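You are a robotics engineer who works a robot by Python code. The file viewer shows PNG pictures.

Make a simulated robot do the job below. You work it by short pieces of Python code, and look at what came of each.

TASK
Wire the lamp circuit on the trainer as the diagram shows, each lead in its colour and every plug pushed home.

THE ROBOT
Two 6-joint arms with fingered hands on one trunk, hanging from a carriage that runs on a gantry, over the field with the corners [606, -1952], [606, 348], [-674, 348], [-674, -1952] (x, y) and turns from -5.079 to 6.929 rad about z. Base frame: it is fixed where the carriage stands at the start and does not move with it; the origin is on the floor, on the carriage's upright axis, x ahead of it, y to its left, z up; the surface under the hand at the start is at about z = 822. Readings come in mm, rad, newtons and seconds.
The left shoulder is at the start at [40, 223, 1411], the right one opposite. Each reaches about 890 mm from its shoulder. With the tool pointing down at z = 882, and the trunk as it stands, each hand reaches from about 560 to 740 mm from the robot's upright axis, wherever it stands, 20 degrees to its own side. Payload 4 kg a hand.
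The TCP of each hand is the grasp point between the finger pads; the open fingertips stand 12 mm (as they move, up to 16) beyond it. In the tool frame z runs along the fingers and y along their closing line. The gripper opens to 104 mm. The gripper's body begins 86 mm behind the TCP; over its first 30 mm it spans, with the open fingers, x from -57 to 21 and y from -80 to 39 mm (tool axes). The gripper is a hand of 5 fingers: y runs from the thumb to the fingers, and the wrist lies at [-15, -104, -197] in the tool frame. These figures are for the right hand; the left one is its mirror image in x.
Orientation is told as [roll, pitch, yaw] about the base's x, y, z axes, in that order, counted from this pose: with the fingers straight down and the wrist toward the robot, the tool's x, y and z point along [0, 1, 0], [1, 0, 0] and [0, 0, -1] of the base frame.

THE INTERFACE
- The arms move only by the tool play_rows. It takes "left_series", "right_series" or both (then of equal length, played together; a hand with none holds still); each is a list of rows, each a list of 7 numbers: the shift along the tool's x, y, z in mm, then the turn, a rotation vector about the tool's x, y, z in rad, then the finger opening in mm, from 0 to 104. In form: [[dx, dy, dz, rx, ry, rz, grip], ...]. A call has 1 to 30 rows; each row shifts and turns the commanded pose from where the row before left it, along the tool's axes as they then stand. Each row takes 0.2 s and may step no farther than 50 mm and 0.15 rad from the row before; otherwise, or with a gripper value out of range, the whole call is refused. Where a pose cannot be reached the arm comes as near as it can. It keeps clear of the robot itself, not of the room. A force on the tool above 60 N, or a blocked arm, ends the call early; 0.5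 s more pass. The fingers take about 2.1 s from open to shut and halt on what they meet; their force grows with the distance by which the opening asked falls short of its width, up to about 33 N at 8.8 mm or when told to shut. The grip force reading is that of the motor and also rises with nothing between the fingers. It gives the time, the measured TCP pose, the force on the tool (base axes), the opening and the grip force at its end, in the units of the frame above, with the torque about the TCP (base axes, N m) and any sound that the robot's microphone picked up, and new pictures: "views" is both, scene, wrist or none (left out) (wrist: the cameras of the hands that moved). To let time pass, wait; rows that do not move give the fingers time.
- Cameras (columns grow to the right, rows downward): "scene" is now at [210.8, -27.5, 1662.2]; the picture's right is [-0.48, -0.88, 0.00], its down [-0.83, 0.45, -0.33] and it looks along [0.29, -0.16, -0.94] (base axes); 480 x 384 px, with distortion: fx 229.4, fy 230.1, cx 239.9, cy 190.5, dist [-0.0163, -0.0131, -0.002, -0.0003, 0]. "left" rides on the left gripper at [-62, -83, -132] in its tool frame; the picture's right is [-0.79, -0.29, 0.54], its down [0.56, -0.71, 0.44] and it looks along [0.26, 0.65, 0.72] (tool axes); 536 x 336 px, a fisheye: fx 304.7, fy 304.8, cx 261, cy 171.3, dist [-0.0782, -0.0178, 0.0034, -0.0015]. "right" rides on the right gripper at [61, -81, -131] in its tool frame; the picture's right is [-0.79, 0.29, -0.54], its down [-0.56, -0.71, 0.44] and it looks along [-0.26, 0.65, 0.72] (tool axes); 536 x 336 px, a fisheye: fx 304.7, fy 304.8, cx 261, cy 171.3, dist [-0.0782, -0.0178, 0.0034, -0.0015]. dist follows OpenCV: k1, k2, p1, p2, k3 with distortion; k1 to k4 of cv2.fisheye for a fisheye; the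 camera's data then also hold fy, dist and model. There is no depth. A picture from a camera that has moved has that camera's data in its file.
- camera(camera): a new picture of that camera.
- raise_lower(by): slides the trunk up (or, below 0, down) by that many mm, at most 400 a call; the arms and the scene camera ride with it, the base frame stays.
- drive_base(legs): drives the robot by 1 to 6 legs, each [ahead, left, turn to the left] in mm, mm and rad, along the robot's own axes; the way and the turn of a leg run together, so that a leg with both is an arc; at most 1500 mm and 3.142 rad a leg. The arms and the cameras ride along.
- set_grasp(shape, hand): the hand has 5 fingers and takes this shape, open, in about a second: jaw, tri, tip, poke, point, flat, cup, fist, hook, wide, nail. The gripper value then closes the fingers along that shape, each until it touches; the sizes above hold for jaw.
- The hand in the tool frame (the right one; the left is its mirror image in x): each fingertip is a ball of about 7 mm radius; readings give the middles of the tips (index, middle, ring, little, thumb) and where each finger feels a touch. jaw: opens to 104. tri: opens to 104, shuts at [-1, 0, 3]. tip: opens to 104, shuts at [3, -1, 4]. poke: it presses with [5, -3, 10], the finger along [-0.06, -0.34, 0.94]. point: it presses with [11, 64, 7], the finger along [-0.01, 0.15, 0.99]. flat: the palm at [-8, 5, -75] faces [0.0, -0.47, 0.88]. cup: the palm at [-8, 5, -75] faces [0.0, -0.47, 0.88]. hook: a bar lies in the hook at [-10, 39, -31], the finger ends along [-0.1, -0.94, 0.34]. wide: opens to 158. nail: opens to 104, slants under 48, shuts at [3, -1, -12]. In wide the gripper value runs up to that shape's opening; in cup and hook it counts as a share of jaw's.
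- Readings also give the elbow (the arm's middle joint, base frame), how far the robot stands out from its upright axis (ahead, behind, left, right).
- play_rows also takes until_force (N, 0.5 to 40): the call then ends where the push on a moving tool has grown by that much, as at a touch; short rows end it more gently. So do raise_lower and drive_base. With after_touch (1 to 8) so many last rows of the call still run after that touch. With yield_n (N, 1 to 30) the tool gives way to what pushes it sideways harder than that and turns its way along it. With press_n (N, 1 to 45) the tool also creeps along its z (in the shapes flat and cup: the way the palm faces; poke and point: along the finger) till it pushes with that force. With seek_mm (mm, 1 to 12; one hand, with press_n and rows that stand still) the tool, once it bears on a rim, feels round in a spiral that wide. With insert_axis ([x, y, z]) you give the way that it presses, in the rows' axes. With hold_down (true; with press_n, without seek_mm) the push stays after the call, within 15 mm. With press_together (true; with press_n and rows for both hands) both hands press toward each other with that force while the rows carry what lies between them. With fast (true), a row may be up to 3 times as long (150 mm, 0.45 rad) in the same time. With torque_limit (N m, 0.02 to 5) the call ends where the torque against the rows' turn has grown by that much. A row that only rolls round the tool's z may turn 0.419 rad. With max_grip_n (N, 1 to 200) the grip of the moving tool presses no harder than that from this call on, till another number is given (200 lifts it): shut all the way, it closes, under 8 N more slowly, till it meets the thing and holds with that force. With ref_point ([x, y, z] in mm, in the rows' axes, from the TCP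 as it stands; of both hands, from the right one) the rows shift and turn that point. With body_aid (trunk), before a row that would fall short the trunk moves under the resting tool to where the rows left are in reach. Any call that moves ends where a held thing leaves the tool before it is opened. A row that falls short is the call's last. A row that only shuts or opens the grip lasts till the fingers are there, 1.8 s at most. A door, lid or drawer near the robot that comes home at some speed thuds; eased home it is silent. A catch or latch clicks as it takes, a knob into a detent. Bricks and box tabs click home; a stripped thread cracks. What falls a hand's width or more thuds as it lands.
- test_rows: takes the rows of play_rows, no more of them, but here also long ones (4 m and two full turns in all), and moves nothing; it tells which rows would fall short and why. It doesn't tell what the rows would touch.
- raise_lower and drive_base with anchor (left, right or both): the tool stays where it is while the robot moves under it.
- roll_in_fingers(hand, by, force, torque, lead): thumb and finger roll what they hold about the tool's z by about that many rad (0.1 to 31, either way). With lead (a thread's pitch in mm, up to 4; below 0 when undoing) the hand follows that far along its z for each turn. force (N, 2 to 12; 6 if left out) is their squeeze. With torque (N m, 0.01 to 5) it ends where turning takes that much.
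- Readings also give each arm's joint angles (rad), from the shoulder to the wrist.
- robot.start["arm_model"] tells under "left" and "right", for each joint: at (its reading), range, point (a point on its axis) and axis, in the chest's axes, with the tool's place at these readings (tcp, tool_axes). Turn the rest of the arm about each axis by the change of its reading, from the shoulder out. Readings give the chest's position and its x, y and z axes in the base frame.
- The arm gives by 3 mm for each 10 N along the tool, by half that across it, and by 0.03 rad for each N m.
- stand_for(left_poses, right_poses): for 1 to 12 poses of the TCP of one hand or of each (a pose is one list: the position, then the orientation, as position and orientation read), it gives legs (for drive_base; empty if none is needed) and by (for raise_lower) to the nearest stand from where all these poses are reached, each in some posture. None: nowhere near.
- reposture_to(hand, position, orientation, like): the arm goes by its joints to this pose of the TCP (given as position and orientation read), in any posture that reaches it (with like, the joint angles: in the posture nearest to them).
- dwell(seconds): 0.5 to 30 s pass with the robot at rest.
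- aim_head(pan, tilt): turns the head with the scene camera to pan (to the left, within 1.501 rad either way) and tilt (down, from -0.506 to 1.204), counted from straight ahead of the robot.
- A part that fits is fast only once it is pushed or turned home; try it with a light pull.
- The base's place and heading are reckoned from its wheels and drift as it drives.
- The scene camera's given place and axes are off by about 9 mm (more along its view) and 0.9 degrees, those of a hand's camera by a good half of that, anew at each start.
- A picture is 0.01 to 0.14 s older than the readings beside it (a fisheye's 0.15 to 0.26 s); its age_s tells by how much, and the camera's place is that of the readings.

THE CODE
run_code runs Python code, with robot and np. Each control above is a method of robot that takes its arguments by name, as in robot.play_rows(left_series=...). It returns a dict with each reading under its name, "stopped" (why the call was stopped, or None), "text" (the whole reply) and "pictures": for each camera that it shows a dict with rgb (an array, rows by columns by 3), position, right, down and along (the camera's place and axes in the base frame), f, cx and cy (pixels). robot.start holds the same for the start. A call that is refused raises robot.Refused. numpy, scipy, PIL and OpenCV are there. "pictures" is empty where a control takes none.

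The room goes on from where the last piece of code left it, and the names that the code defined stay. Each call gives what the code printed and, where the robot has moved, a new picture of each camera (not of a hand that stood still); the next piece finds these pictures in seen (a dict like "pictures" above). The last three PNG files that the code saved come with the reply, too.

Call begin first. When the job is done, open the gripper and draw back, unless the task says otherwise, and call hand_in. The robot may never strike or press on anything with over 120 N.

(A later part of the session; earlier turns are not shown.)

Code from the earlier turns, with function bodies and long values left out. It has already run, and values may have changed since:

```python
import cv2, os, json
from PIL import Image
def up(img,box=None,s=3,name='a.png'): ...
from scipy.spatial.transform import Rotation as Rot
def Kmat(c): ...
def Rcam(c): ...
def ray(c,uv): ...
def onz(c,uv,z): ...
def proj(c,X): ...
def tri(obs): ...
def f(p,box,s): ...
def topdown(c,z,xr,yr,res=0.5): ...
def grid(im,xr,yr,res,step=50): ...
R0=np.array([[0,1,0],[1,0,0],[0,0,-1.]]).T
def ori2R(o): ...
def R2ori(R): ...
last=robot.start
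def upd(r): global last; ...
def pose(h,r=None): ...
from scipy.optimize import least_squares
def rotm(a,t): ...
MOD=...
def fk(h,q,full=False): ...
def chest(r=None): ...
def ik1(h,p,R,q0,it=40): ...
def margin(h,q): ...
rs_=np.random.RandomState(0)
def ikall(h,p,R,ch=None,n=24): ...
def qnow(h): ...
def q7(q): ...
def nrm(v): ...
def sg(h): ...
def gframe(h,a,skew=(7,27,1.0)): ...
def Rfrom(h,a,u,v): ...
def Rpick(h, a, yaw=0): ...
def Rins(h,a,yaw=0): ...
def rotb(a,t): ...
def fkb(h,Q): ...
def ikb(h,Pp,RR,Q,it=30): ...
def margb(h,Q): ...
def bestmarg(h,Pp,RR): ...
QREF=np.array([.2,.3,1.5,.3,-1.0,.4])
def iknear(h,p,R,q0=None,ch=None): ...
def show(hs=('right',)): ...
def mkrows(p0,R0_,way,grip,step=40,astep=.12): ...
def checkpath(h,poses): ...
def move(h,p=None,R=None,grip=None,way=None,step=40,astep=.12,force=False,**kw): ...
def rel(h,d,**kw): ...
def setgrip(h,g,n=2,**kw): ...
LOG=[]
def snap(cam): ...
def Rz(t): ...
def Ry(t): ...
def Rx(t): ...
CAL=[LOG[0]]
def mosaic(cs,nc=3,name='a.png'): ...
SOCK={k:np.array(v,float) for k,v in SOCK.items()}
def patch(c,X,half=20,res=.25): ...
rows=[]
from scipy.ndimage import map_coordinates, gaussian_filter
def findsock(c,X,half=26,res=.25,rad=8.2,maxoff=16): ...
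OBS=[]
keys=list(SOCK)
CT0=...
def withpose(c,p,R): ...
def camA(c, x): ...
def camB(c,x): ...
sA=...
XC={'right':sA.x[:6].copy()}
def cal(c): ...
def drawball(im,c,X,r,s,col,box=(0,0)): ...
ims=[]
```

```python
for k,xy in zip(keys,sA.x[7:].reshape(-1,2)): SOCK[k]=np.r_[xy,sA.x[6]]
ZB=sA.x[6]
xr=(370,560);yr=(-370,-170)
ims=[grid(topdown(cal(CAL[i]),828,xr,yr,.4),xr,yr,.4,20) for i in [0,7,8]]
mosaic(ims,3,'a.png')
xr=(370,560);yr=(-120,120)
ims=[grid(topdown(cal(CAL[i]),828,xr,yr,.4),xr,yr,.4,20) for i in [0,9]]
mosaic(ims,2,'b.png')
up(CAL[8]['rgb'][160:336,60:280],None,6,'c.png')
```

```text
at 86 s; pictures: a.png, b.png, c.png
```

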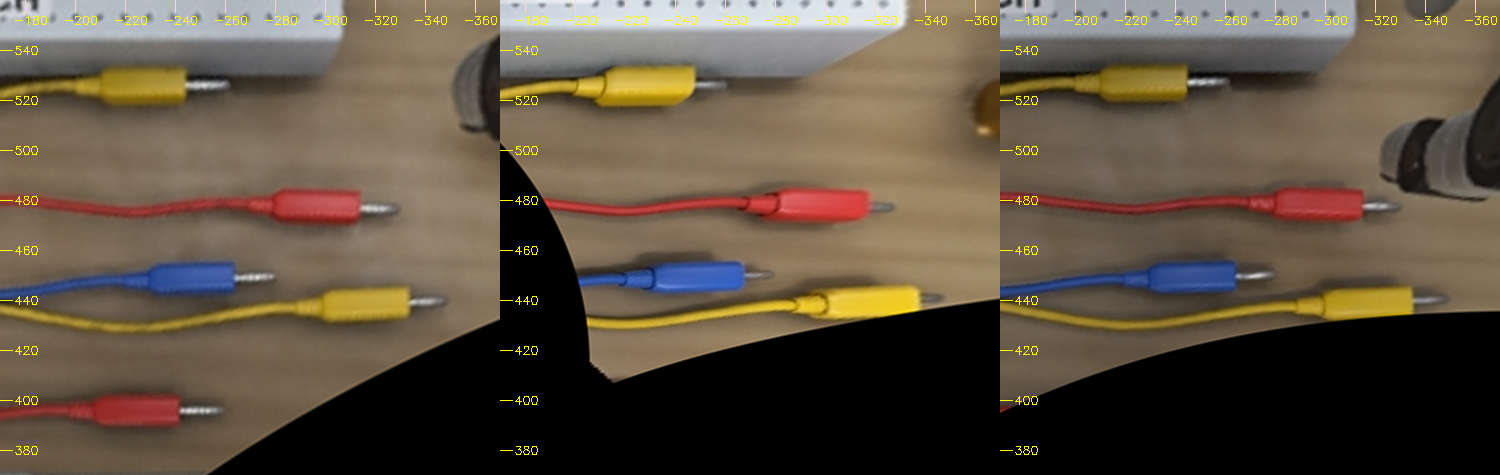

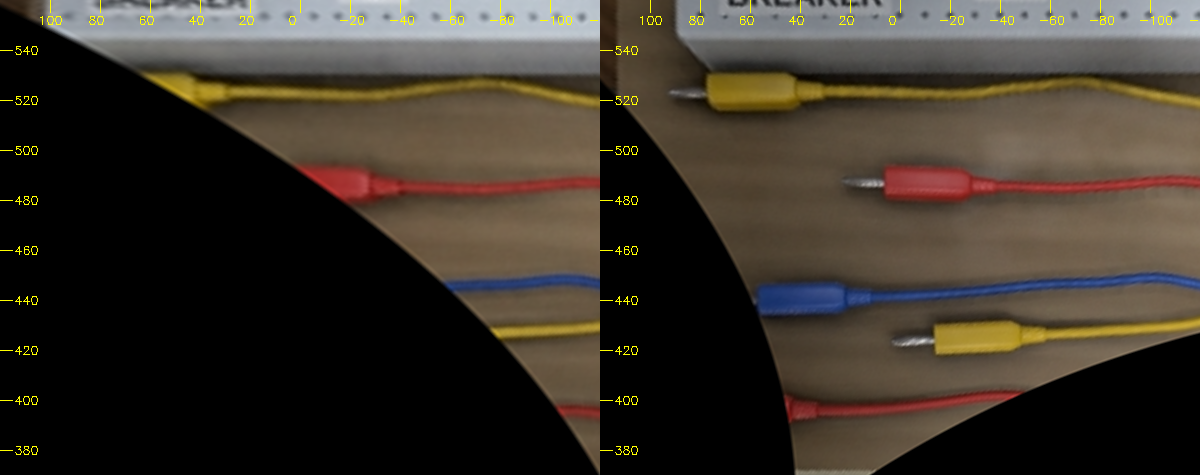

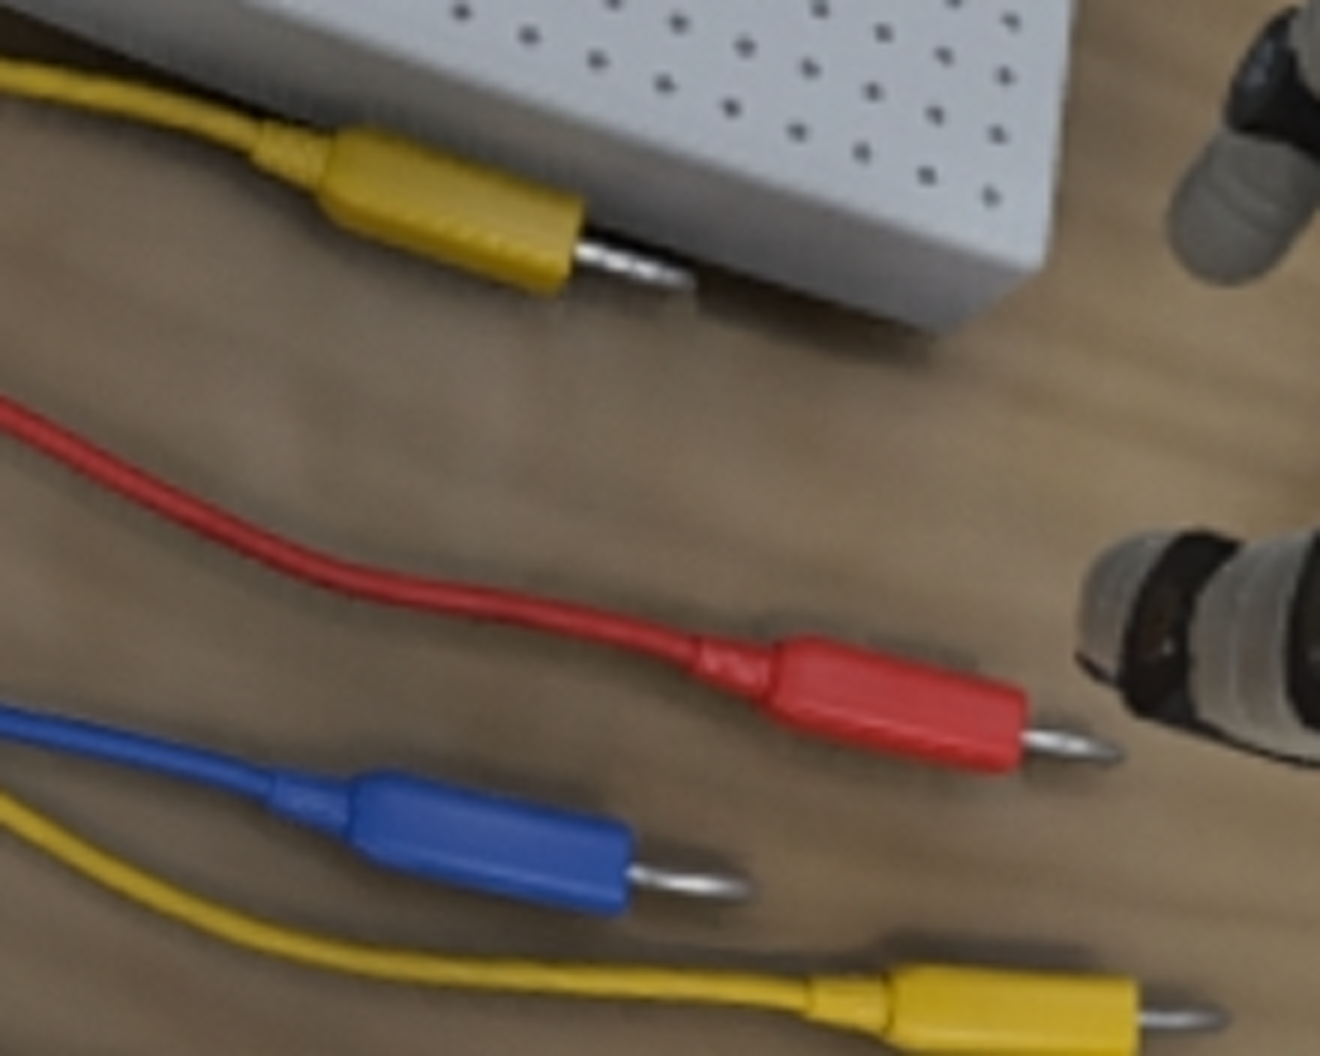

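```python
r=upd(robot.aim_head(pan=-.35,tilt=.55));hc=r['pictures']['scene'];print(hc['position'],hc['along'])
cp,cR=chest()
def sample_poses(h,test,n=400000):
    m=MOD[h]['rng'];Q=rs_.uniform(m[:,0]+.15,m[:,1]-.15,(n,6));Q[:,4]=rs_.uniform(-1.8,-.15,n);Q[:,0]=rs_.uniform(-.5,1.6,n);Q[:,1]=rs_.uniform(-.3,1.0,n)
    p,R,ps,_=fkb(h,Q);cp,cR=chest();p=p@cR.T+cp;R=cR@R;ps=ps@cR.T+cp
    sc=test(p,R,ps,Q);i=np.argsort(-sc)[:3];return [(sc[k],Q[k],p[k],R[k]) for k in i]
def mk(axis):
    def test(p,R,ps,Q):
        c=p+R@np.array([-15,0,-40.]);d=c-hc['position'];n=np.linalg.norm(d,axis=1);d/=n[:,None]
        ok=(n>280)&(n<430)&(d@hc['along']>.9)&(p[:,0]<760)&(p[:,2]>1250)
        return np.where(ok,np.einsum('ni,ni->n',R@np.array(axis,float),d),-2)
    return test
SP={}
for ax in [(0,-1,0),(0,1,0),(1,0,0),(-1,0,0)]:
    SP[ax]=sample_poses('right',mk(ax))
    for s_,q,p,R in SP[ax][:2]: print(ax,round(s_,3),q,p,R2ori(R))
```

```text
[ 343.4  115.6 1715. ] [ 0.8  -0.29 -0.52]
(0, -1, 0) 1.0 [ 0.76 -0.    1.65  2.57 -0.92 -2.64] [ 654.81   92.51 1558.51] [-2.61 -0.53  2.95]
(0, -1, 0) 0.999 [ 0.43  0.58  2.23  2.37 -0.7  -1.65] [ 544.53   47.28 1449.7 ] [-1.73 -0.87  2.67]
(0, 1, 0) 1.0 [ 0.99 -0.11  2.06  0.55 -1.79  1.99] [ 685.64   54.74 1516.99] [ 1.67  0.57 -0.3 ]
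(0, 1, 0) 0.999 [ 0.9  -0.24  1.66 -1.49 -0.54 -2.35] [ 662.88 -122.76 1658.59] [-3.09  0.26 -0.64]
(1, 0, 0) 1.0 [ 0.91  0.67  2.24  1.18 -1.01 -2.59] [ 624.36 -107.24 1647.  ] [-2.78  0.66  1.04]
(1, 0, 0) 1.0 [ 0.94  0.16  1.94  1.65 -1.65 -2.66] [ 633.66   99.99 1488.11] [-2.01  0.73  2.36]
(-1, 0, 0) 1.0 [ 0.64  0.11  2.14  1.53 -1.5   0.61] [ 544.51  119.56 1394.13] [ 1.14 -0.46  0.63]
(-1, 0, 0) 1.0 [ 0.99  0.19  1.93  1.35 -0.99  0.14] [ 660.95   52.65 1594.17] [ 1.02 -1.2   0.24]
at 87 s; pictures: scene
```

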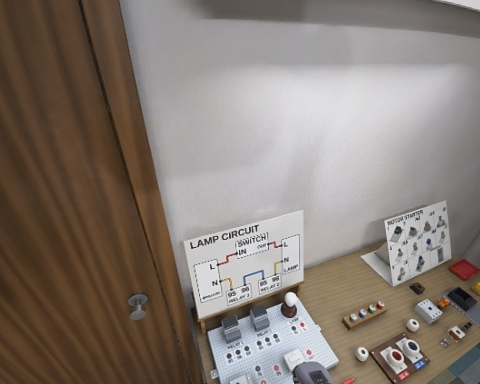

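```python
move('right',[580,-120,1150],R0,grip=20)
ims=[];HS=[]
for ax in [(-1,0,0),(0,1,0)]:
    s_,q,p,R=SP[ax][0]
    upd(robot.reposture_to(hand='right',position=p.tolist(),orientation=R2ori(R).tolist(),like=q7(q)));upd(robot.dwell(seconds=.6));show()
    c=snap('scene');tp,tR=pose('right');ft=np.array(last['right_fingertips']);HS.append((c,tp,tR,ft,ax))
def handview(c,tp,tR,ft,ax,off=0):
    res=.35
    if ax[1]!=0:
        a=np.arange(-130,110,res);z=np.arange(-220,40,res);AA,ZZ=np.meshgrid(a,z);X=np.stack([AA,AA*0+off,ZZ],-1)
    else:
        a=np.arange(-150,90,res);z=np.arange(-220,40,res);AA,ZZ=np.meshgrid(a,z);X=np.stack([AA*0+off,AA,ZZ],-1)
    uv=proj(c,X.reshape(-1,3)@tR.T+tp).reshape(*AA.shape,2).astype(np.float32)
    im=cv2.remap(c['rgb'],uv[...,0],uv[...,1],cv2.INTER_CUBIC);im=(255*(im/255.)**.6).astype(np.uint8)
    for t in range(-220,120,20):
        cv2.putText(im,str(t),(int((t-a[0])/res)-10,12),0,.35,(255,255,0),1);cv2.putText(im,str(t),(0,int((t-z[0])/res)+4),0,.35,(255,255,0),1)
        for u in range(-220,60,20): cv2.circle(im,(int((t-a[0])/res),int((u-z[0])/res)),1,(255,255,0),-1)
    for f_ in ft:
        o=c['position'];ot=tR.T@(o-tp);k=1 if ax[1] else 0;g=ot+(f_-ot)*(off-ot[k])/(f_[k]-ot[k])
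        cv2.circle(im,(int((g[1-k]-a[0])/res),int((g[2]-z[0])/res)),int(7/res),(0,255,0),1)
    return im
mosaic([handview(*h_) for h_ in HS],2)
```

```text
right [ 544.6  118.7 1393.7] [1.138, -0.457, 0.63] F [1.2, 0.8, -0.3] w 19.4 gf 0.2 q [ 0.65  0.11  2.14  1.53 -1.5   0.61] m 0.37
right [ 686.1   54.  1516.4] [1.664, 0.566, -0.299] F [0.5, 0.3, 0.3] w 19.4 gf 0.1 q [ 0.99 -0.1   2.06  0.56 -1.79  1.99] m 0.22
at 95 s; pictures: scene, right, a.png
```

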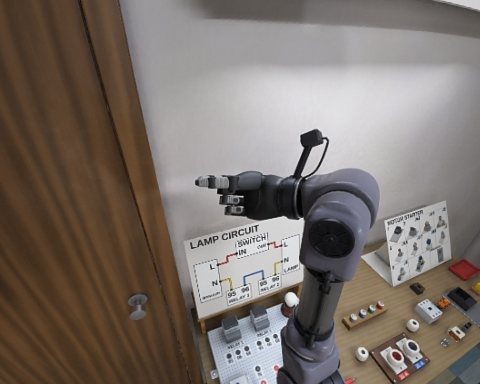

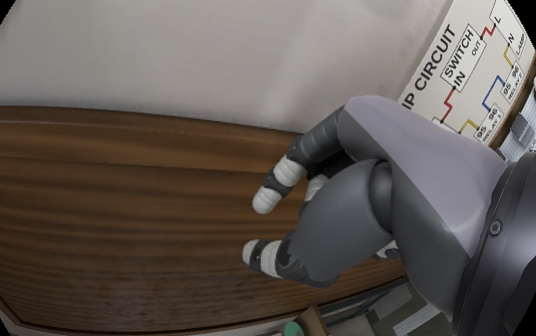

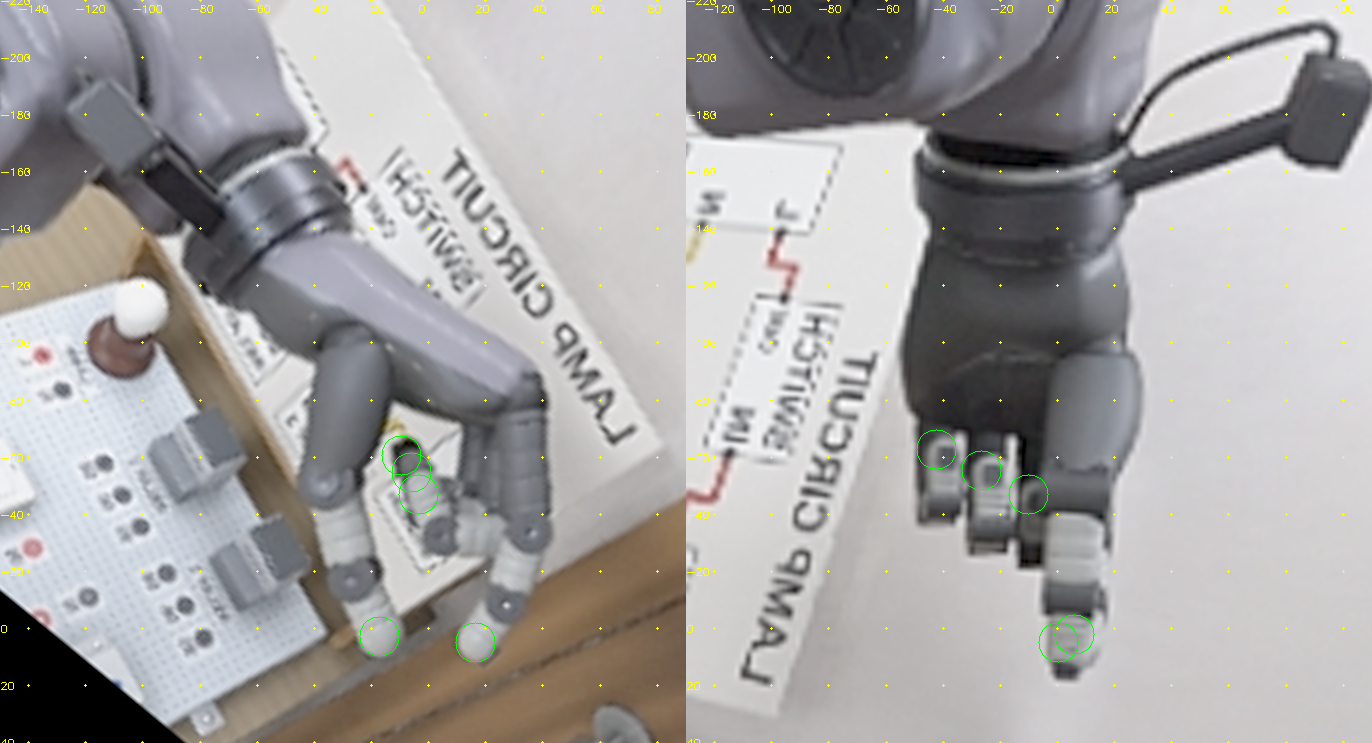

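```python
def handspheres(h,g=12):
    w=g/2+7.3;S_=[]
    def cap(a,b,r0,r1=None,n=4):
        r1=r0 if r1 is None else r1
        for t in np.linspace(0,1,n): S_.append([*(np.array(a)*(1-t)+np.array(b)*t),r0*(1-t)+r1*t])
    d=w-17.3
    cap((7,w,4),(8,28+d*.8,-9),7,8);cap((8,28+d*.8,-9),(10,36+d*.5,-34),8,8.5);cap((10,36+d*.5,-34),(12,33,-78),8.5,10)
    cap((0,-w,3),(3,-26-d*.8,-18),7,9);cap((3,-26-d*.8,-18),(7,-35-d*.5,-50),9,11);cap((7,-35-d*.5,-50),(12,-27,-92),11,15)
    for x,z,tip in [(-10,-32,(-10,-4,-47)),(-26,-37,(-26,-7,-55)),(-42,-46,(-42,-10,-62))]:
        cap((x,4,z),(x,22,z-2),9,9,3);cap((x,4,z),tip,8,7,3);cap((x,22,z-2),(x,22,-78),9,9,3)
    for x in [-36,-14,8]: cap((x,22,-88),(x,-45,-122),16,18,5)
    cap((-15,-55,-135),(-15,-85,-175),38,45,3)
    cap((20,-68,-145),(62,-90,-145),8,8,3);cap((68,-86,-138),(70,-98,-152),18,18,2)
    S_=np.array(S_,float);S_[:,0]*=sg(h);return S_
def AP(deg): return np.pi-np.radians(deg)   # pin toward the index side
def pinchpt(h): return np.array([3.5*sg(h),0,3.5])
def Rlie(h,a,u):  # plug lying along u (toward pin)
    u=nrm(u);s=sg(h)*np.sign(np.cos(a))
    v=s*np.cross([0,0,1],u);return Rfrom(h,a,u,v)
for deg in [25,30,35,40]:
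    R=Rlie('right',AP(deg),[0,1,0]);S_=handspheres('right',20);X=(S_[:,:3]-pinchpt('right'))@R.T
    print(deg,R2ori(R),'low (not tips)',(X[24:,2]-S_[24:,3]).min().round(1),'tips',X[[0,12],2],'flange',R@[0,.6,.8])
    R=Rins('right',AP(deg),np.radians(50));print('   ins flange',R@[0,.6,.8],'cam',R@([61,-81,-131]-pinchpt('right')))
xs=np.arange(350,751,80);ys=np.arange(-375,226,75)
for dz in [-580,-480]:
  for nm,R,ddz in [('pick',Rlie('right',AP(35),[0,1,0]),0)]+[('ins%d'%y,Rins('right',AP(35),np.radians(y)),60) for y in [20,50,90,120]]:
    Pp=np.array([[x,y,dz+ddz] for x in xs for y in ys],float)
    M,Q=bestmarg('right',Pp,np.tile(R,(len(Pp),1,1)))
    print(nm,dz,'ys',ys)
    for x,row,qq in zip(xs,M.reshape(len(xs),-1),Q.reshape(len(xs),-1,6)): print('   ',x,' '.join('  . ' if v<0 else '%4.2f'%v for v in row),qq[3])
```

```text
25 [ 0.44  0.08 -0.24] low (not tips) 14.9 tips [-0.29  0.29] flange [ 0.61  0.2  -0.77]
   ins flange [ 0.98 -0.03 -0.2 ] cam [-160.57   44.98  -12.31]
30 [ 0.52  0.1  -0.24] low (not tips) 10.6 tips [-0.37  0.37] flange [ 0.61  0.26 -0.75]
   ins flange [ 0.96 -0.01 -0.26] cam [-160.95   45.3     1.33]
35 [ 0.61  0.12 -0.23] low (not tips) 4.4 tips [-0.45  0.45] flange [ 0.61  0.33 -0.72]
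   ins flange [ 0.94  0.   -0.33] cam [-160.39   44.83   14.89]
40 [ 0.7   0.14 -0.22] low (not tips) -1.9 tips [-0.52  0.52] flange [ 0.61  0.39 -0.69]
   ins flange [ 0.92  0.02 -0.39] cam [-158.92   43.6    28.28]
pick -580 ys [-375 -300 -225 -150  -75    0   75  150  225]
    350 0.74 0.71 0.57 0.31 0.06   .    .    .    .  [-0.39 -0.09  1.87  0.4  -0.84  0.24]
    430 0.93 0.75 0.54 0.32 0.11 0.04   .    .    .  [-0.17 -0.08  1.69  0.37 -0.87  0.28]
    510 0.84 0.69 0.52 0.34 0.16 0.08   .    .    .  [ 0.07 -0.07  1.45  0.38 -0.86  0.3 ]
    590 0.68 0.64 0.50 0.35 0.20 0.07   .    .    .  [ 0.33 -0.05  1.11  0.41 -0.78  0.27]
    670   .    .    .    .    .    .    .    .    .  [ 0.76 -0.03  0.39  0.61 -0.53  0.05]
    750   .    .    .    .    .    .    .    .    .  [ 0.68 -0.05  0.63  0.23 -0.61  0.45]
ins20 -580 ys [-375 -300 -225 -150  -75    0   75  150  225]
    350 0.53 0.31 0.12   .    .    .    .    .    .  [-0.53 -0.4   1.54 -2.34 -0.53  1.13]
    430 0.49 0.30 0.13   .    .    .    .    .    .  [-0.29 -0.4   1.37 -2.13 -0.58  0.94]
    510 0.47 0.31 0.16 0.02   .    .    .    .    .  [-0.03 -0.38  1.14 -1.99 -0.64  0.87]
    590 0.47 0.33 0.20 0.08   .    .    .    .    .  [ 0.24 -0.32  0.83 -1.94 -0.71  0.92]
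    670 0.49 0.36 0.25 0.10   .    .    .    .    .  [ 0.56 -0.3   0.77  1.57  0.72 -2.6 ]
    750   .    .    .    .    .    .    .    .    .  [ 0.95 -0.19  0.03 -2.18 -0.71  1.5 ]
ins50 -580 ys [-375 -300 -225 -150  -75    0   75  150  225]
    350 0.52 0.50 0.27   .    .    .    .    .    .  [-0.62 -0.4   1.71 -0.85  0.18 -0.59]
    430 0.62 0.56 0.48 0.21   .    .    .    .    .  [-0.4  -0.12  1.65 -2.65  0.03  1.55]
    510 0.65 0.50 0.40 0.24 0.09   .    .    .    .  [-0.17 -0.16  1.39 -2.11 -0.03  0.97]
    590 0.62 0.48 0.42 0.26 0.16 0.01   .    .    .  [ 0.07 -0.14  1.14 -2.05 -0.06  0.94]
    670 0.56 0.41   .  0.32 0.19 0.09   .    .    .  [ 0.35 -0.08  0.83 -2.46 -0.07  1.42]
    750   .  0.44 0.13 0.25   .    .    .    .    .  [ 0.76 -0.15  0.47  1.43  0.13 -2.48]
ins90 -580 ys [-375 -300 -225 -150  -75    0   75  150  225]
    350 0.62 0.61 0.62 0.51 0.29 0.07   .    .    .  [-0.53  0.11  1.64 -1.43  0.65  0.28]
    430 0.89 0.84 0.69 0.51 0.32 0.13   .    .    .  [-0.3   0.11  1.5  -1.53  0.67  0.41]
    510 0.90 0.79 0.65 0.50 0.34 0.17 0.02   .    .  [-0.08  0.1   1.3  -1.58  0.69  0.46]
    590 0.57 0.73 0.61 0.48 0.34 0.20 0.06   .    .  [ 0.17  0.08  1.02 -1.56  0.7   0.4 ]
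    670   .  0.46 0.58 0.45 0.33 0.20 0.06   .    .  [ 0.47  0.05  0.59 -1.44  0.71  0.19]
    750   .    .    .    .    .    .    .    .    .  [ 0.83  0.05  0.39  1.51 -0.66 -2.72]
ins120 -580 ys [-375 -300 -225 -150  -75    0   75  150  225]
    350 0.56 0.71 0.80 0.70 0.51 0.32 0.13   .    .  [-0.31  0.29  1.46 -1.47  1.16  0.28]
    430 0.47 0.62 0.73 0.66 0.50 0.34 0.17 0.03   .  [-0.08  0.26  1.26 -1.53  1.22  0.31]
    510 0.16 0.55 0.67 0.62 0.48 0.34 0.20 0.08   .  [ 0.18  0.22  0.98 -1.58  1.25  0.27]
    590   .    .  0.33 0.48 0.47 0.35 0.22 0.10   .  [ 0.49  0.18  0.52 -1.6   1.27  0.11]
    670   .    .    .    .    .    .    .    .    .  [ 0.98  0.14  0.06  1.45 -1.24 -3.  ]
    750   .    .    .    .    .    .    .    .    .  [ 0.76  0.1   0.63  1.31 -1.22 -2.61]
pick -480 ys [-375 -300 -225 -150  -75    0   75  150  225]
    350 0.51 0.39 0.37 0.37 0.16   .    .    .    .  [-0.41  0.38  2.01 -2.49  0.86 -2.63]
    430 0.68 0.57 0.51 0.30 0.15   .    .    .    .  [-0.17  0.3   1.82 -2.49  0.95 -2.7 ]
    510 0.92 0.78 0.55 0.31 0.15   .    .    .    .  [ 0.05 -0.09  1.77  0.29 -1.15  0.42]
    590 0.84 0.69 0.52 0.33 0.17   .    .    .    .  [ 0.28 -0.07  1.48  0.31 -1.08  0.42]
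    670 0.60 0.63 0.49 0.35 0.20 0.08   .    .    .  [ 0.55 -0.05  1.07  0.35 -0.95  0.38]
    750   .    .    .    .    .    .    .    .    .  [ 1.13 -0.03  0.03  0.57 -0.51  0.11]
ins20 -480 ys [-375 -300 -225 -150  -75    0   75  150  225]
    350 0.44 0.12   .    .    .    .    .    .    .  [-0.7  -0.4   1.92 -2.43 -0.27  0.97]
    430 0.40 0.13 0.07   .    .    .    .    .    .  [-0.39 -0.4   1.72 -1.99 -0.41  0.51]
    510 0.40 0.18 0.14   .    .    .    .    .    .  [-0.11 -0.4   1.5  -1.77 -0.56  0.37]
    590 0.40 0.23 0.13   .    .    .    .    .    .  [ 0.17 -0.4   1.22 -1.67 -0.67  0.42]
    670 0.42 0.28 0.15 0.04   .    .    .    .    .  [ 0.45 -0.36  0.84 -1.66 -0.73  0.58]
    750 0.45 0.34 0.23 0.12   .    .    .    .    .  [ 0.82 -0.28  0.65  1.78  0.76 -2.79]
ins50 -480 ys [-375 -300 -225 -150  -75    0   75  150  225]
    350 0.37 0.25   .  0.07   .    .    .    .    .  [-0.71 -0.2   2.16 -2.79  0.23  1.64]
    430 0.48 0.38 0.02   .    .    .    .    .    .  [-0.44 -0.4   2.16  0.15 -0.52 -1.84]
    510 0.61 0.38 0.09   .    .    .    .    .    .  [-0.2  -0.4   1.9  -0.16 -0.46 -1.41]
    590 0.61 0.38 0.16   .    .    .    .    .    .  [ 0.04 -0.4   1.61 -0.39 -0.41 -1.03]
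    670 0.60 0.39 0.22 0.07 0.06   .    .    .    .  [ 0.28 -0.33  1.27 -0.59 -0.34 -0.7 ]
    750 0.64 0.53 0.26 0.18 0.20 0.06   .    .    .  [ 0.57 -0.22  0.76 -1.13 -0.18  0.  ]
ins90 -480 ys [-375 -300 -225 -150  -75    0   75  150  225]
    350 0.32 0.43 0.51 0.51 0.34   .    .    .    .  [-0.59  0.25  2.   -1.7   0.6   0.79]
    430 0.72 0.75 0.72 0.64 0.37 0.09   .    .    .  [-0.34  0.24  1.86 -1.82  0.68  0.93]
    510 1.05 0.95 0.79 0.60 0.38 0.16   .    .    .  [-0.1   0.2   1.66 -1.86  0.75  0.96]
    590 0.96 0.85 0.71 0.56 0.38 0.21 0.05   .    .  [ 0.13  0.16  1.4  -1.87  0.77  0.9 ]
    670 0.79 0.76 0.65 0.52 0.38 0.24 0.10   .    .  [ 0.38  0.12  1.06 -1.81  0.77  0.76]
    750   .  0.63 0.55 0.47 0.36 0.23 0.04   .    .  [ 0.7   0.07  0.52 -1.63  0.72  0.45]
ins120 -480 ys [-375 -300 -225 -150  -75    0   75  150  225]
    350 0.71 0.71 0.74 0.70 0.59 0.32 0.05   .    .  [-0.37  0.43  1.81 -1.47  1.1   0.59]
    430 0.59 0.72 0.79 0.76 0.55 0.34 0.12   .    .  [-0.11  0.36  1.61 -1.55  1.21  0.64]
    510 0.52 0.67 0.73 0.69 0.52 0.35 0.17 0.02   .  [ 0.13  0.29  1.35 -1.61  1.28  0.61]
    590 0.40 0.55 0.62 0.64 0.50 0.35 0.21 0.08   .  [ 0.39  0.23  1.01 -1.66  1.31  0.51]
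    670   .    .  0.48 0.56 0.47 0.35 0.24 0.04   .  [ 0.66  0.15  0.97  1.33 -1.35 -2.4 ]
    750   .    .    .    .    .    .    .    .    .  [ 1.13  0.12  0.14  1.35 -1.26 -2.77]
at 95 s; pictures: none, as the robot has not moved
```

```python
ZT=822.
# measure the trainer's parts from a rectified view
xr=(520,830);yr=(-320,110)
mosaic([grid(topdown(cal(CAL[i]),ZB,xr,yr,.55),xr,yr,.55,20) for i in [1,2]],2,'a.png')
for deg in [40,45,50]:
    R=Rlie('right',np.radians(deg),[0,-1,0]);S_=handspheres('right',22);X=(S_[:,:3]-pinchpt('right'))@R.T
    print(deg,'cam',X[-2:],'low',(X[24:,2]-S_[24:,3]).min(),'thumb',(X[12:24,2]-S_[12:24,3]).round(),'idx',(X[:12,2]-S_[:12,3]).round(),(X[:12,0]+S_[:12,3]).round())
    R=Rins('right',np.radians(deg),0);X=(S_[:,:3]-pinchpt('right'))@R.T;i=(X[24:,2]-S_[24:,3]).argmin()+24;print('  ins low',X[i],X[i,2]-S_[i,3])
a=np.radians(45);R=Rlie('right',a,[0,-1,0])
p=np.array([477.5,-292,950])-R@pinchpt('right')
q,e=iknear('right',p+[30,0,150],R0,QREF);print(q,e)
upd(robot.reposture_to(hand='right',position=(p+[30,0,150]).tolist(),orientation=[0,0,0],like=q7(q)))
move('right',p,R,grip=22);show()
upd(robot.aim_head(pan=-.6,tilt=1.2))
```

```text
40 cam [[-72.09 154.78  49.24]
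 [-83.7  167.46  56.2 ]] low 26.974565624805066 thumb [-8. -4. -1.  2.  2.  8. 14. 20. 20. 29. 38. 46.] idx [-6. -3.  1.  4.  4. 10. 16. 23. 23. 32. 42. 52.] [26. 29. 33. 37. 37. 39. 42. 44. 44. 43. 42. 41.]
  ins low [  8.03 -71.64  -3.15] -12.153968082441596
45 cam [[-72.09 158.46  35.65]
 [-83.7  171.7   41.5 ]] low 17.65494770243818 thumb [-8. -5. -2.  1.  1.  6. 11. 16. 16. 24. 32. 40.] idx [-6. -3.  0.  3.  3.  9. 15. 20. 20. 29. 38. 47.] [26. 29. 33. 37. 37. 39. 42. 44. 44. 43. 42. 41.]
  ins low [  8.03 -71.64   3.06] -5.941783842763808
50 cam [[-72.09 160.94  21.88]
 [-83.7  174.63  26.57]] low 3.882533184693152 thumb [-8. -6. -3. -1. -1.  3.  8. 12. 12. 19. 26. 33.] idx [-6. -3. -0.  3.  3.  8. 13. 18. 18. 26. 34. 42.] [26. 29. 33. 37. 37. 39. 42. 44. 44. 43. 42. 41.]
  ins low [  8.03 -71.11   9.21] 0.2137038886869682
[-0.1   1.    2.28  0.89 -1.33  0.48] 71.80928174595589
Traceback (most recent call last):
  File "code20", line 13, in <module>
    upd(robot.reposture_to(hand='right',position=(p+[30,0,150]).tolist(),orientation=[0,0,0],like=q7(q)))
        ~~~~~~~~~~~~~~~~~~^^^^^^^^^^^^^^^^^^^^^^^^^^^^^^^^^^^^^^^^^^^^^^^^^^^^^^^^^^^^^^^^^^^^^^^^^^^^^^
Refused: it found no way there; nothing moved
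at 95 s; pictures: scene, a.png
```

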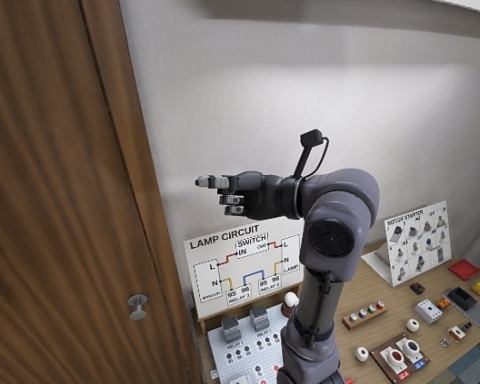

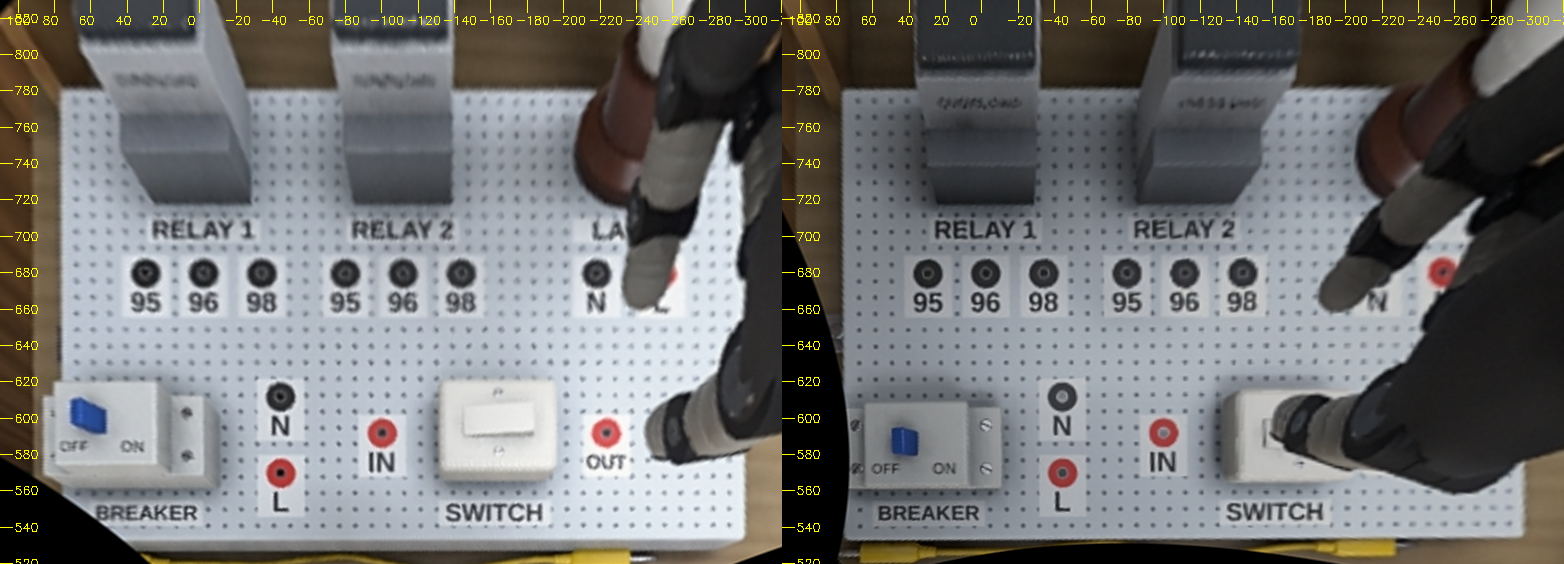

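```python
BOX={'table':[365,950,-1400,115,700,822],'board':[534,781,-298,77,822,850.5],'switch':[566,615,-191,-131,850,872],'brk':[561,608,-10,69,850,874],'brk2':[561,608,5,55,850,888],'lever':[572,597,20,50,850,900],
'r1a':[717,775,-29,25,850,880],'r1b':[733,775,-29,25,850,912],'r2a':[717,775,-139,-85,850,880],'r2b':[733,775,-139,-85,850,912],'lampa':[717,773,-265,-209,850,865],'lampb':[722,768,-260,-214,850,965],
'diag':[800,950,-340,110,822,1300],'cap':[505,555,-405,-355,822,860],'fuse':[400,540,-650,-410,822,870],'rack':[610,660,-650,-400,822,880]}
PLUGGED={}
def clearance(h,p,R,g=12,skip=(),top=3,tips=True):
    S_=handspheres(h,g)
    if not tips: S_=np.delete(S_,[0,1,2,12,13,14],0)
    X=S_[:,:3]@R.T+p;out=[]
    bx=dict(BOX)
    for k in PLUGGED: s=SOCK[k];bx['plug_'+k]=[s[0]-6,s[0]+6,s[1]-6,s[1]+6,850,897]
    for k,b in bx.items():
        if k in skip: continue
        lo=np.array(b[0::2]);hi=np.array(b[1::2]);d=np.linalg.norm(np.maximum(np.maximum(lo-X,X-hi),0),axis=1)-S_[:,3]
        out.append((round(float(d.min()),1),k,int(d.argmin())))
    return sorted(out)[:top]
p1=np.array([620,-230,1120.]);q,e=iknear('right',p1,R0,QREF);print(q,e)
upd(robot.reposture_to(hand='right',position=p1.tolist(),orientation=[0,0,0],like=q7(q)))
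a=np.radians(45);R=Rlie('right',a,[0,-1,0])
print(clearance('right',np.array([477.5,-292,830])-R@pinchpt('right'),R,22,tips=False))
p=np.array([477.5,-292,870])-R@pinchpt('right')
move('right',p+[0,0,90],R,grip=22);move('right',p,R);show()
upd(robot.aim_head(pan=-.6,tilt=1.2))
c=snap('right');print(last['right_fingertips'])
up(c['rgb'],None,2.5,'a.png')
```

```text
[ 0.34  0.47  2.    0.45 -1.65  0.19] 3.911234784217528e-05
[(8.7, 'table', 9), (14.0, 'board', 4), (62.4, 'switch', 8)]
right [ 476.2 -292.4  873. ] [-0.792, -0.207, -0.153] F [-0.2, 0.1, -0.9] w 22.0 gf 0.1 q [-0.28  0.14  1.51 -1.14 -0.76  0.73] m 0.54
[[6.4, 17.1, 3.4], [-10.2, -3.4, -46.9], [-26.3, -5.9, -55.3], [-41.7, -10.0, -62.3], [-0.2, -19.3, 2.8]]
at 102 s; pictures: scene, right, a.png
```

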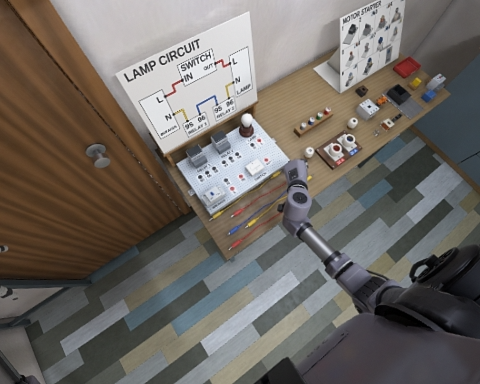

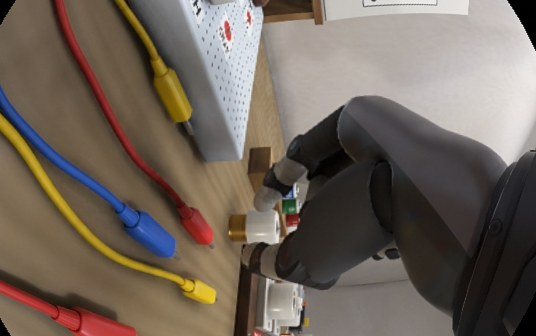

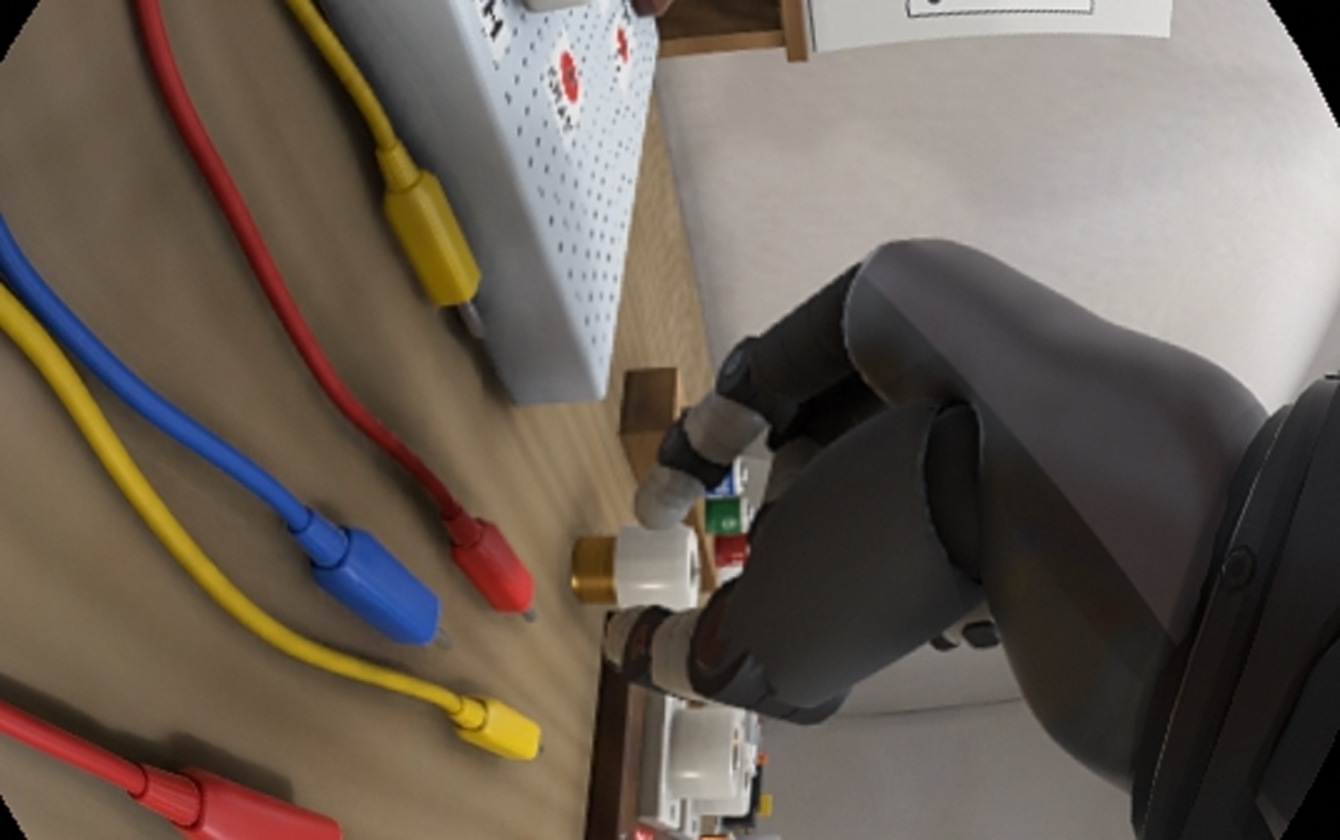

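```python
def colmask(rgb,col):
    f=rgb.astype(np.float32);r,g,b=f[...,0],f[...,1],f[...,2]
    if col=='red': return (r-np.maximum(g,b)*1.25)/(r+20)*2.2
    if col=='blue': return (b-np.maximum(r,g*.8)*1.25)/(b+20)*2.5
    if col=='yellow': return ((np.minimum(r,g*1.15)-b)/(r+20)-.35)*3.
def plugpts(F,u,v,hw=5.5,Lb=30,Lt=34):
    w=np.cross(u,v);c_=1.4
    sec=np.array([[hw,hw-c_],[hw-c_,hw],[-hw+c_,hw],[-hw,hw-c_],[-hw,-hw+c_],[-hw+c_,-hw],[hw-c_,-hw],[hw,-hw+c_]])
    ring=lambda s,k:F+s*u+k*(np.outer(sec[:,0],v)+np.outer(sec[:,1],w))
    return ring(0,1),ring(-Lb,1),ring(-Lt,.68),ring(-Lt,.55),ring(-Lt-9,.45),ring(0,.33),ring(13,.33),ring(16,.1)
def drawplug(im,c,F,u,v,s,box=(0,0),col=(0,255,0),**kw):
    rg=plugpts(F,u,v,**kw)
    for ids in [(0,1,2),(3,4),(5,6,7)]:
        uv=proj(c,np.vstack([rg[i] for i in ids]));uv=((uv-box[:2]+.5)*s-.5).astype(np.float32)
        cv2.polylines(im,[cv2.convexHull(uv).round().astype(np.int32)],True,col,1)
def zoom(c,X,half=45,s=6):
    uv=proj(c,X)[0].round().astype(int);H,W=c['rgb'].shape[:2]
    x0=int(np.clip(uv[0]-half,0,W-2*half));y0=int(np.clip(uv[1]-half,0,H-2*half))
    return cv2.resize(c['rgb'][y0:y0+2*half,x0:x0+2*half],None,fx=s,fy=s,interpolation=cv2.INTER_CUBIC),np.array([x0,y0])
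def plugview(c,F,u,v,half=45,s=6,**kw):
    im,b=zoom(c,F-12*u,half,s);drawplug(im,c,F,u,v,s,b,**kw);return im
c1=LOG[-1]
F=np.array([477.5,-314,827.5]);u=np.array([0,-1.,0]);v=np.array([1.,0,0])
ims=[plugview(cal(c),F,u,v) for c in [CAL[0],CAL[8],c1]]
F=np.array([449.5,-263.5,827.5]);u=nrm([0.02,-1.,0])
ims+=[plugview(cal(c),F,u,v) for c in [CAL[0],CAL[8],c1]]
mosaic(ims)
```

```text
at 102 s; pictures: a.png
```

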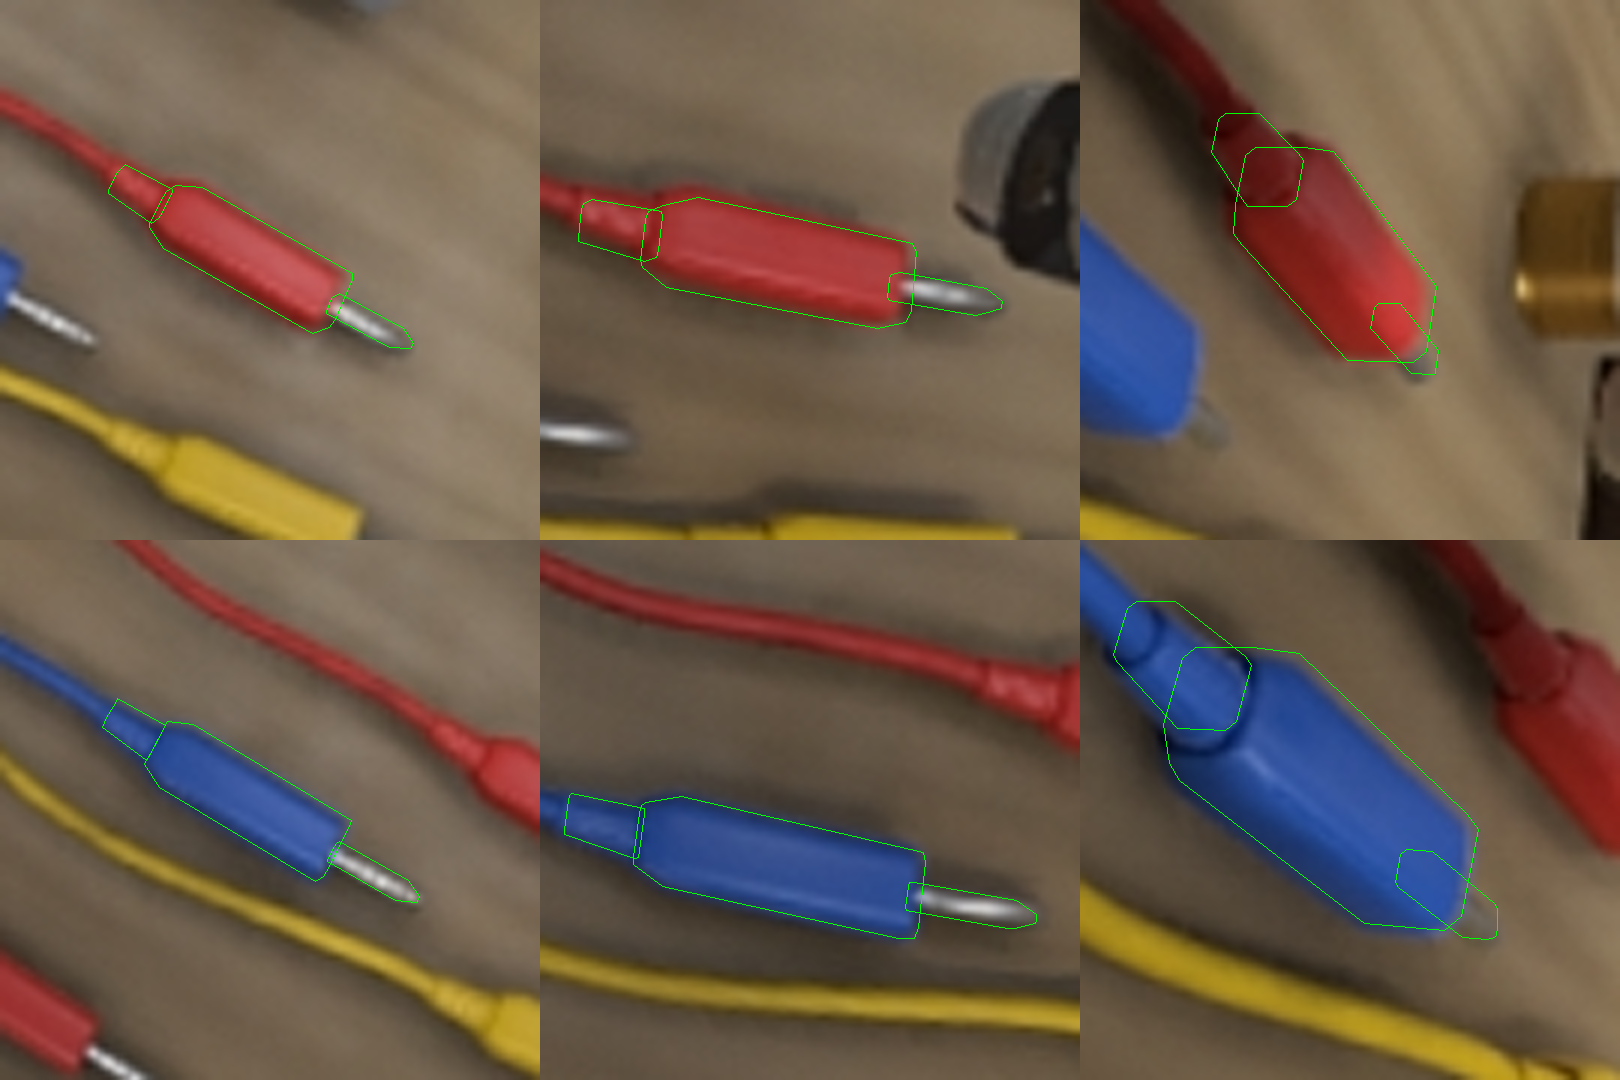

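```python
def pinchpt(h): return np.array([3.4*sg(h),-.6,3.3])
def tipsW(h):
    p,R=pose(h);ft=np.array(last[h+'_fingertips']);return ft[[0,4]]@R.T+p
move('right',np.array([477.8,-293,838])-R@pinchpt('right'),R,step=15);show();print(tipsW('right'))
r=rel('right',[0,0,-12],step=1.5,until_force=2);show();print(tipsW('right'));print(r['text'])
c=snap('right');up(c['rgb'][120:336,130:400],None,4,'a.png')
```

```text
right [ 477.8 -293.6  842.7] [-0.782, -0.202, -0.154] F [-0.3, -0.3, 0.0] w 22.0 gf 0.0 q [-0.25  0.14  1.39 -1.22 -0.72  0.86] m 0.54
[[ 496.06 -294.26  839.35]
 [ 459.16 -292.85  837.02]]
STOPPED: stopped in row 7 (right hand): the force on the tool changed by as much as was asked; the commanded pose now lies on the row's line, as far along as the tool got
right [ 477.2 -293.1  834. ] [-0.78, -0.202, -0.154] F [0.5, -0.4, 0.0] w 22.6 gf 0.1 q [-0.24  0.14  1.35 -1.25 -0.71  0.89] m 0.54
[[ 495.46 -293.75  830.65]
 [ 458.56 -292.34  828.32]]
time: 104.5
left_position: [609.5, 550.2, 1119.6]
left_orientation: [0.002, 0.002, -0.001]
left_contact_force: [-0.1, 0.0, 0.0]
left_ft_torque: [0.06, 0.01, 0.0]
left_grip_width: 104.2
left_finger_force: 0.0
left_shape: tip
left_fingertips: [[-11.3, 58.5, 3.1], [9.6, -4.3, -47.0], [26.1, -7.8, -55.3], [41.8, -10.2, -62.6], [0.6, -60.3, 1.8]]
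left_joint angles: [0.281, 0.586, 0.0, 2.023, 0.545, -1.59, 0.244]
left_elbow: [240.0, 563.0, 1141.9]
right_position: [477.2, -293.1, 834.0]
right_orientation: [-0.78, -0.202, -0.154]
right_contact_force: [0.5, -0.4, 0.0]
right_ft_torque: [0.0, 0.02, -0.02]
right_grip_width: 22.6
right_finger_force: 0.1
right_shape: tip
right_fingertips: [[6.4, 17.1, 3.4], [-10.2, -3.4, -46.9], [-26.3, -5.9, -55.3], [-41.7, -10.0, -62.3], [-0.2, -19.3, 2.8]]
right_touch: [-, -, -, -, [3.3, -21.2, 11.6]]
right_joint angles: [-0.244, 0.141, 0.0, 1.354, -1.246, -0.709, 0.892]
right_elbow: [74.2, -119.1, 1070.1]
right joints allow a turn about the tool's z of: [2.094, -3.665]
trunk travel left (down, up): [-741.0, 59.0]
robot x, y, heading: [90.2, 148.3, -0.007]
stands out: [587.0, 94.0, 487.0, 458.0]
chest position: [89.2, 149.9, 1408.2]
chest axes: [[1.0, -0.0013, 0.0001], [0.0013, 1.0, -0.0001], [-0.0001, 0.0001, 1.0]]
head pan, tilt: [-0.6, 1.201]
stopped in row 7 (right hand): the force on the tool changed by as much as was asked; the commanded pose now lies on the row's line, as far along as the tool got
at 105 s; pictures: scene, right, a.png
```

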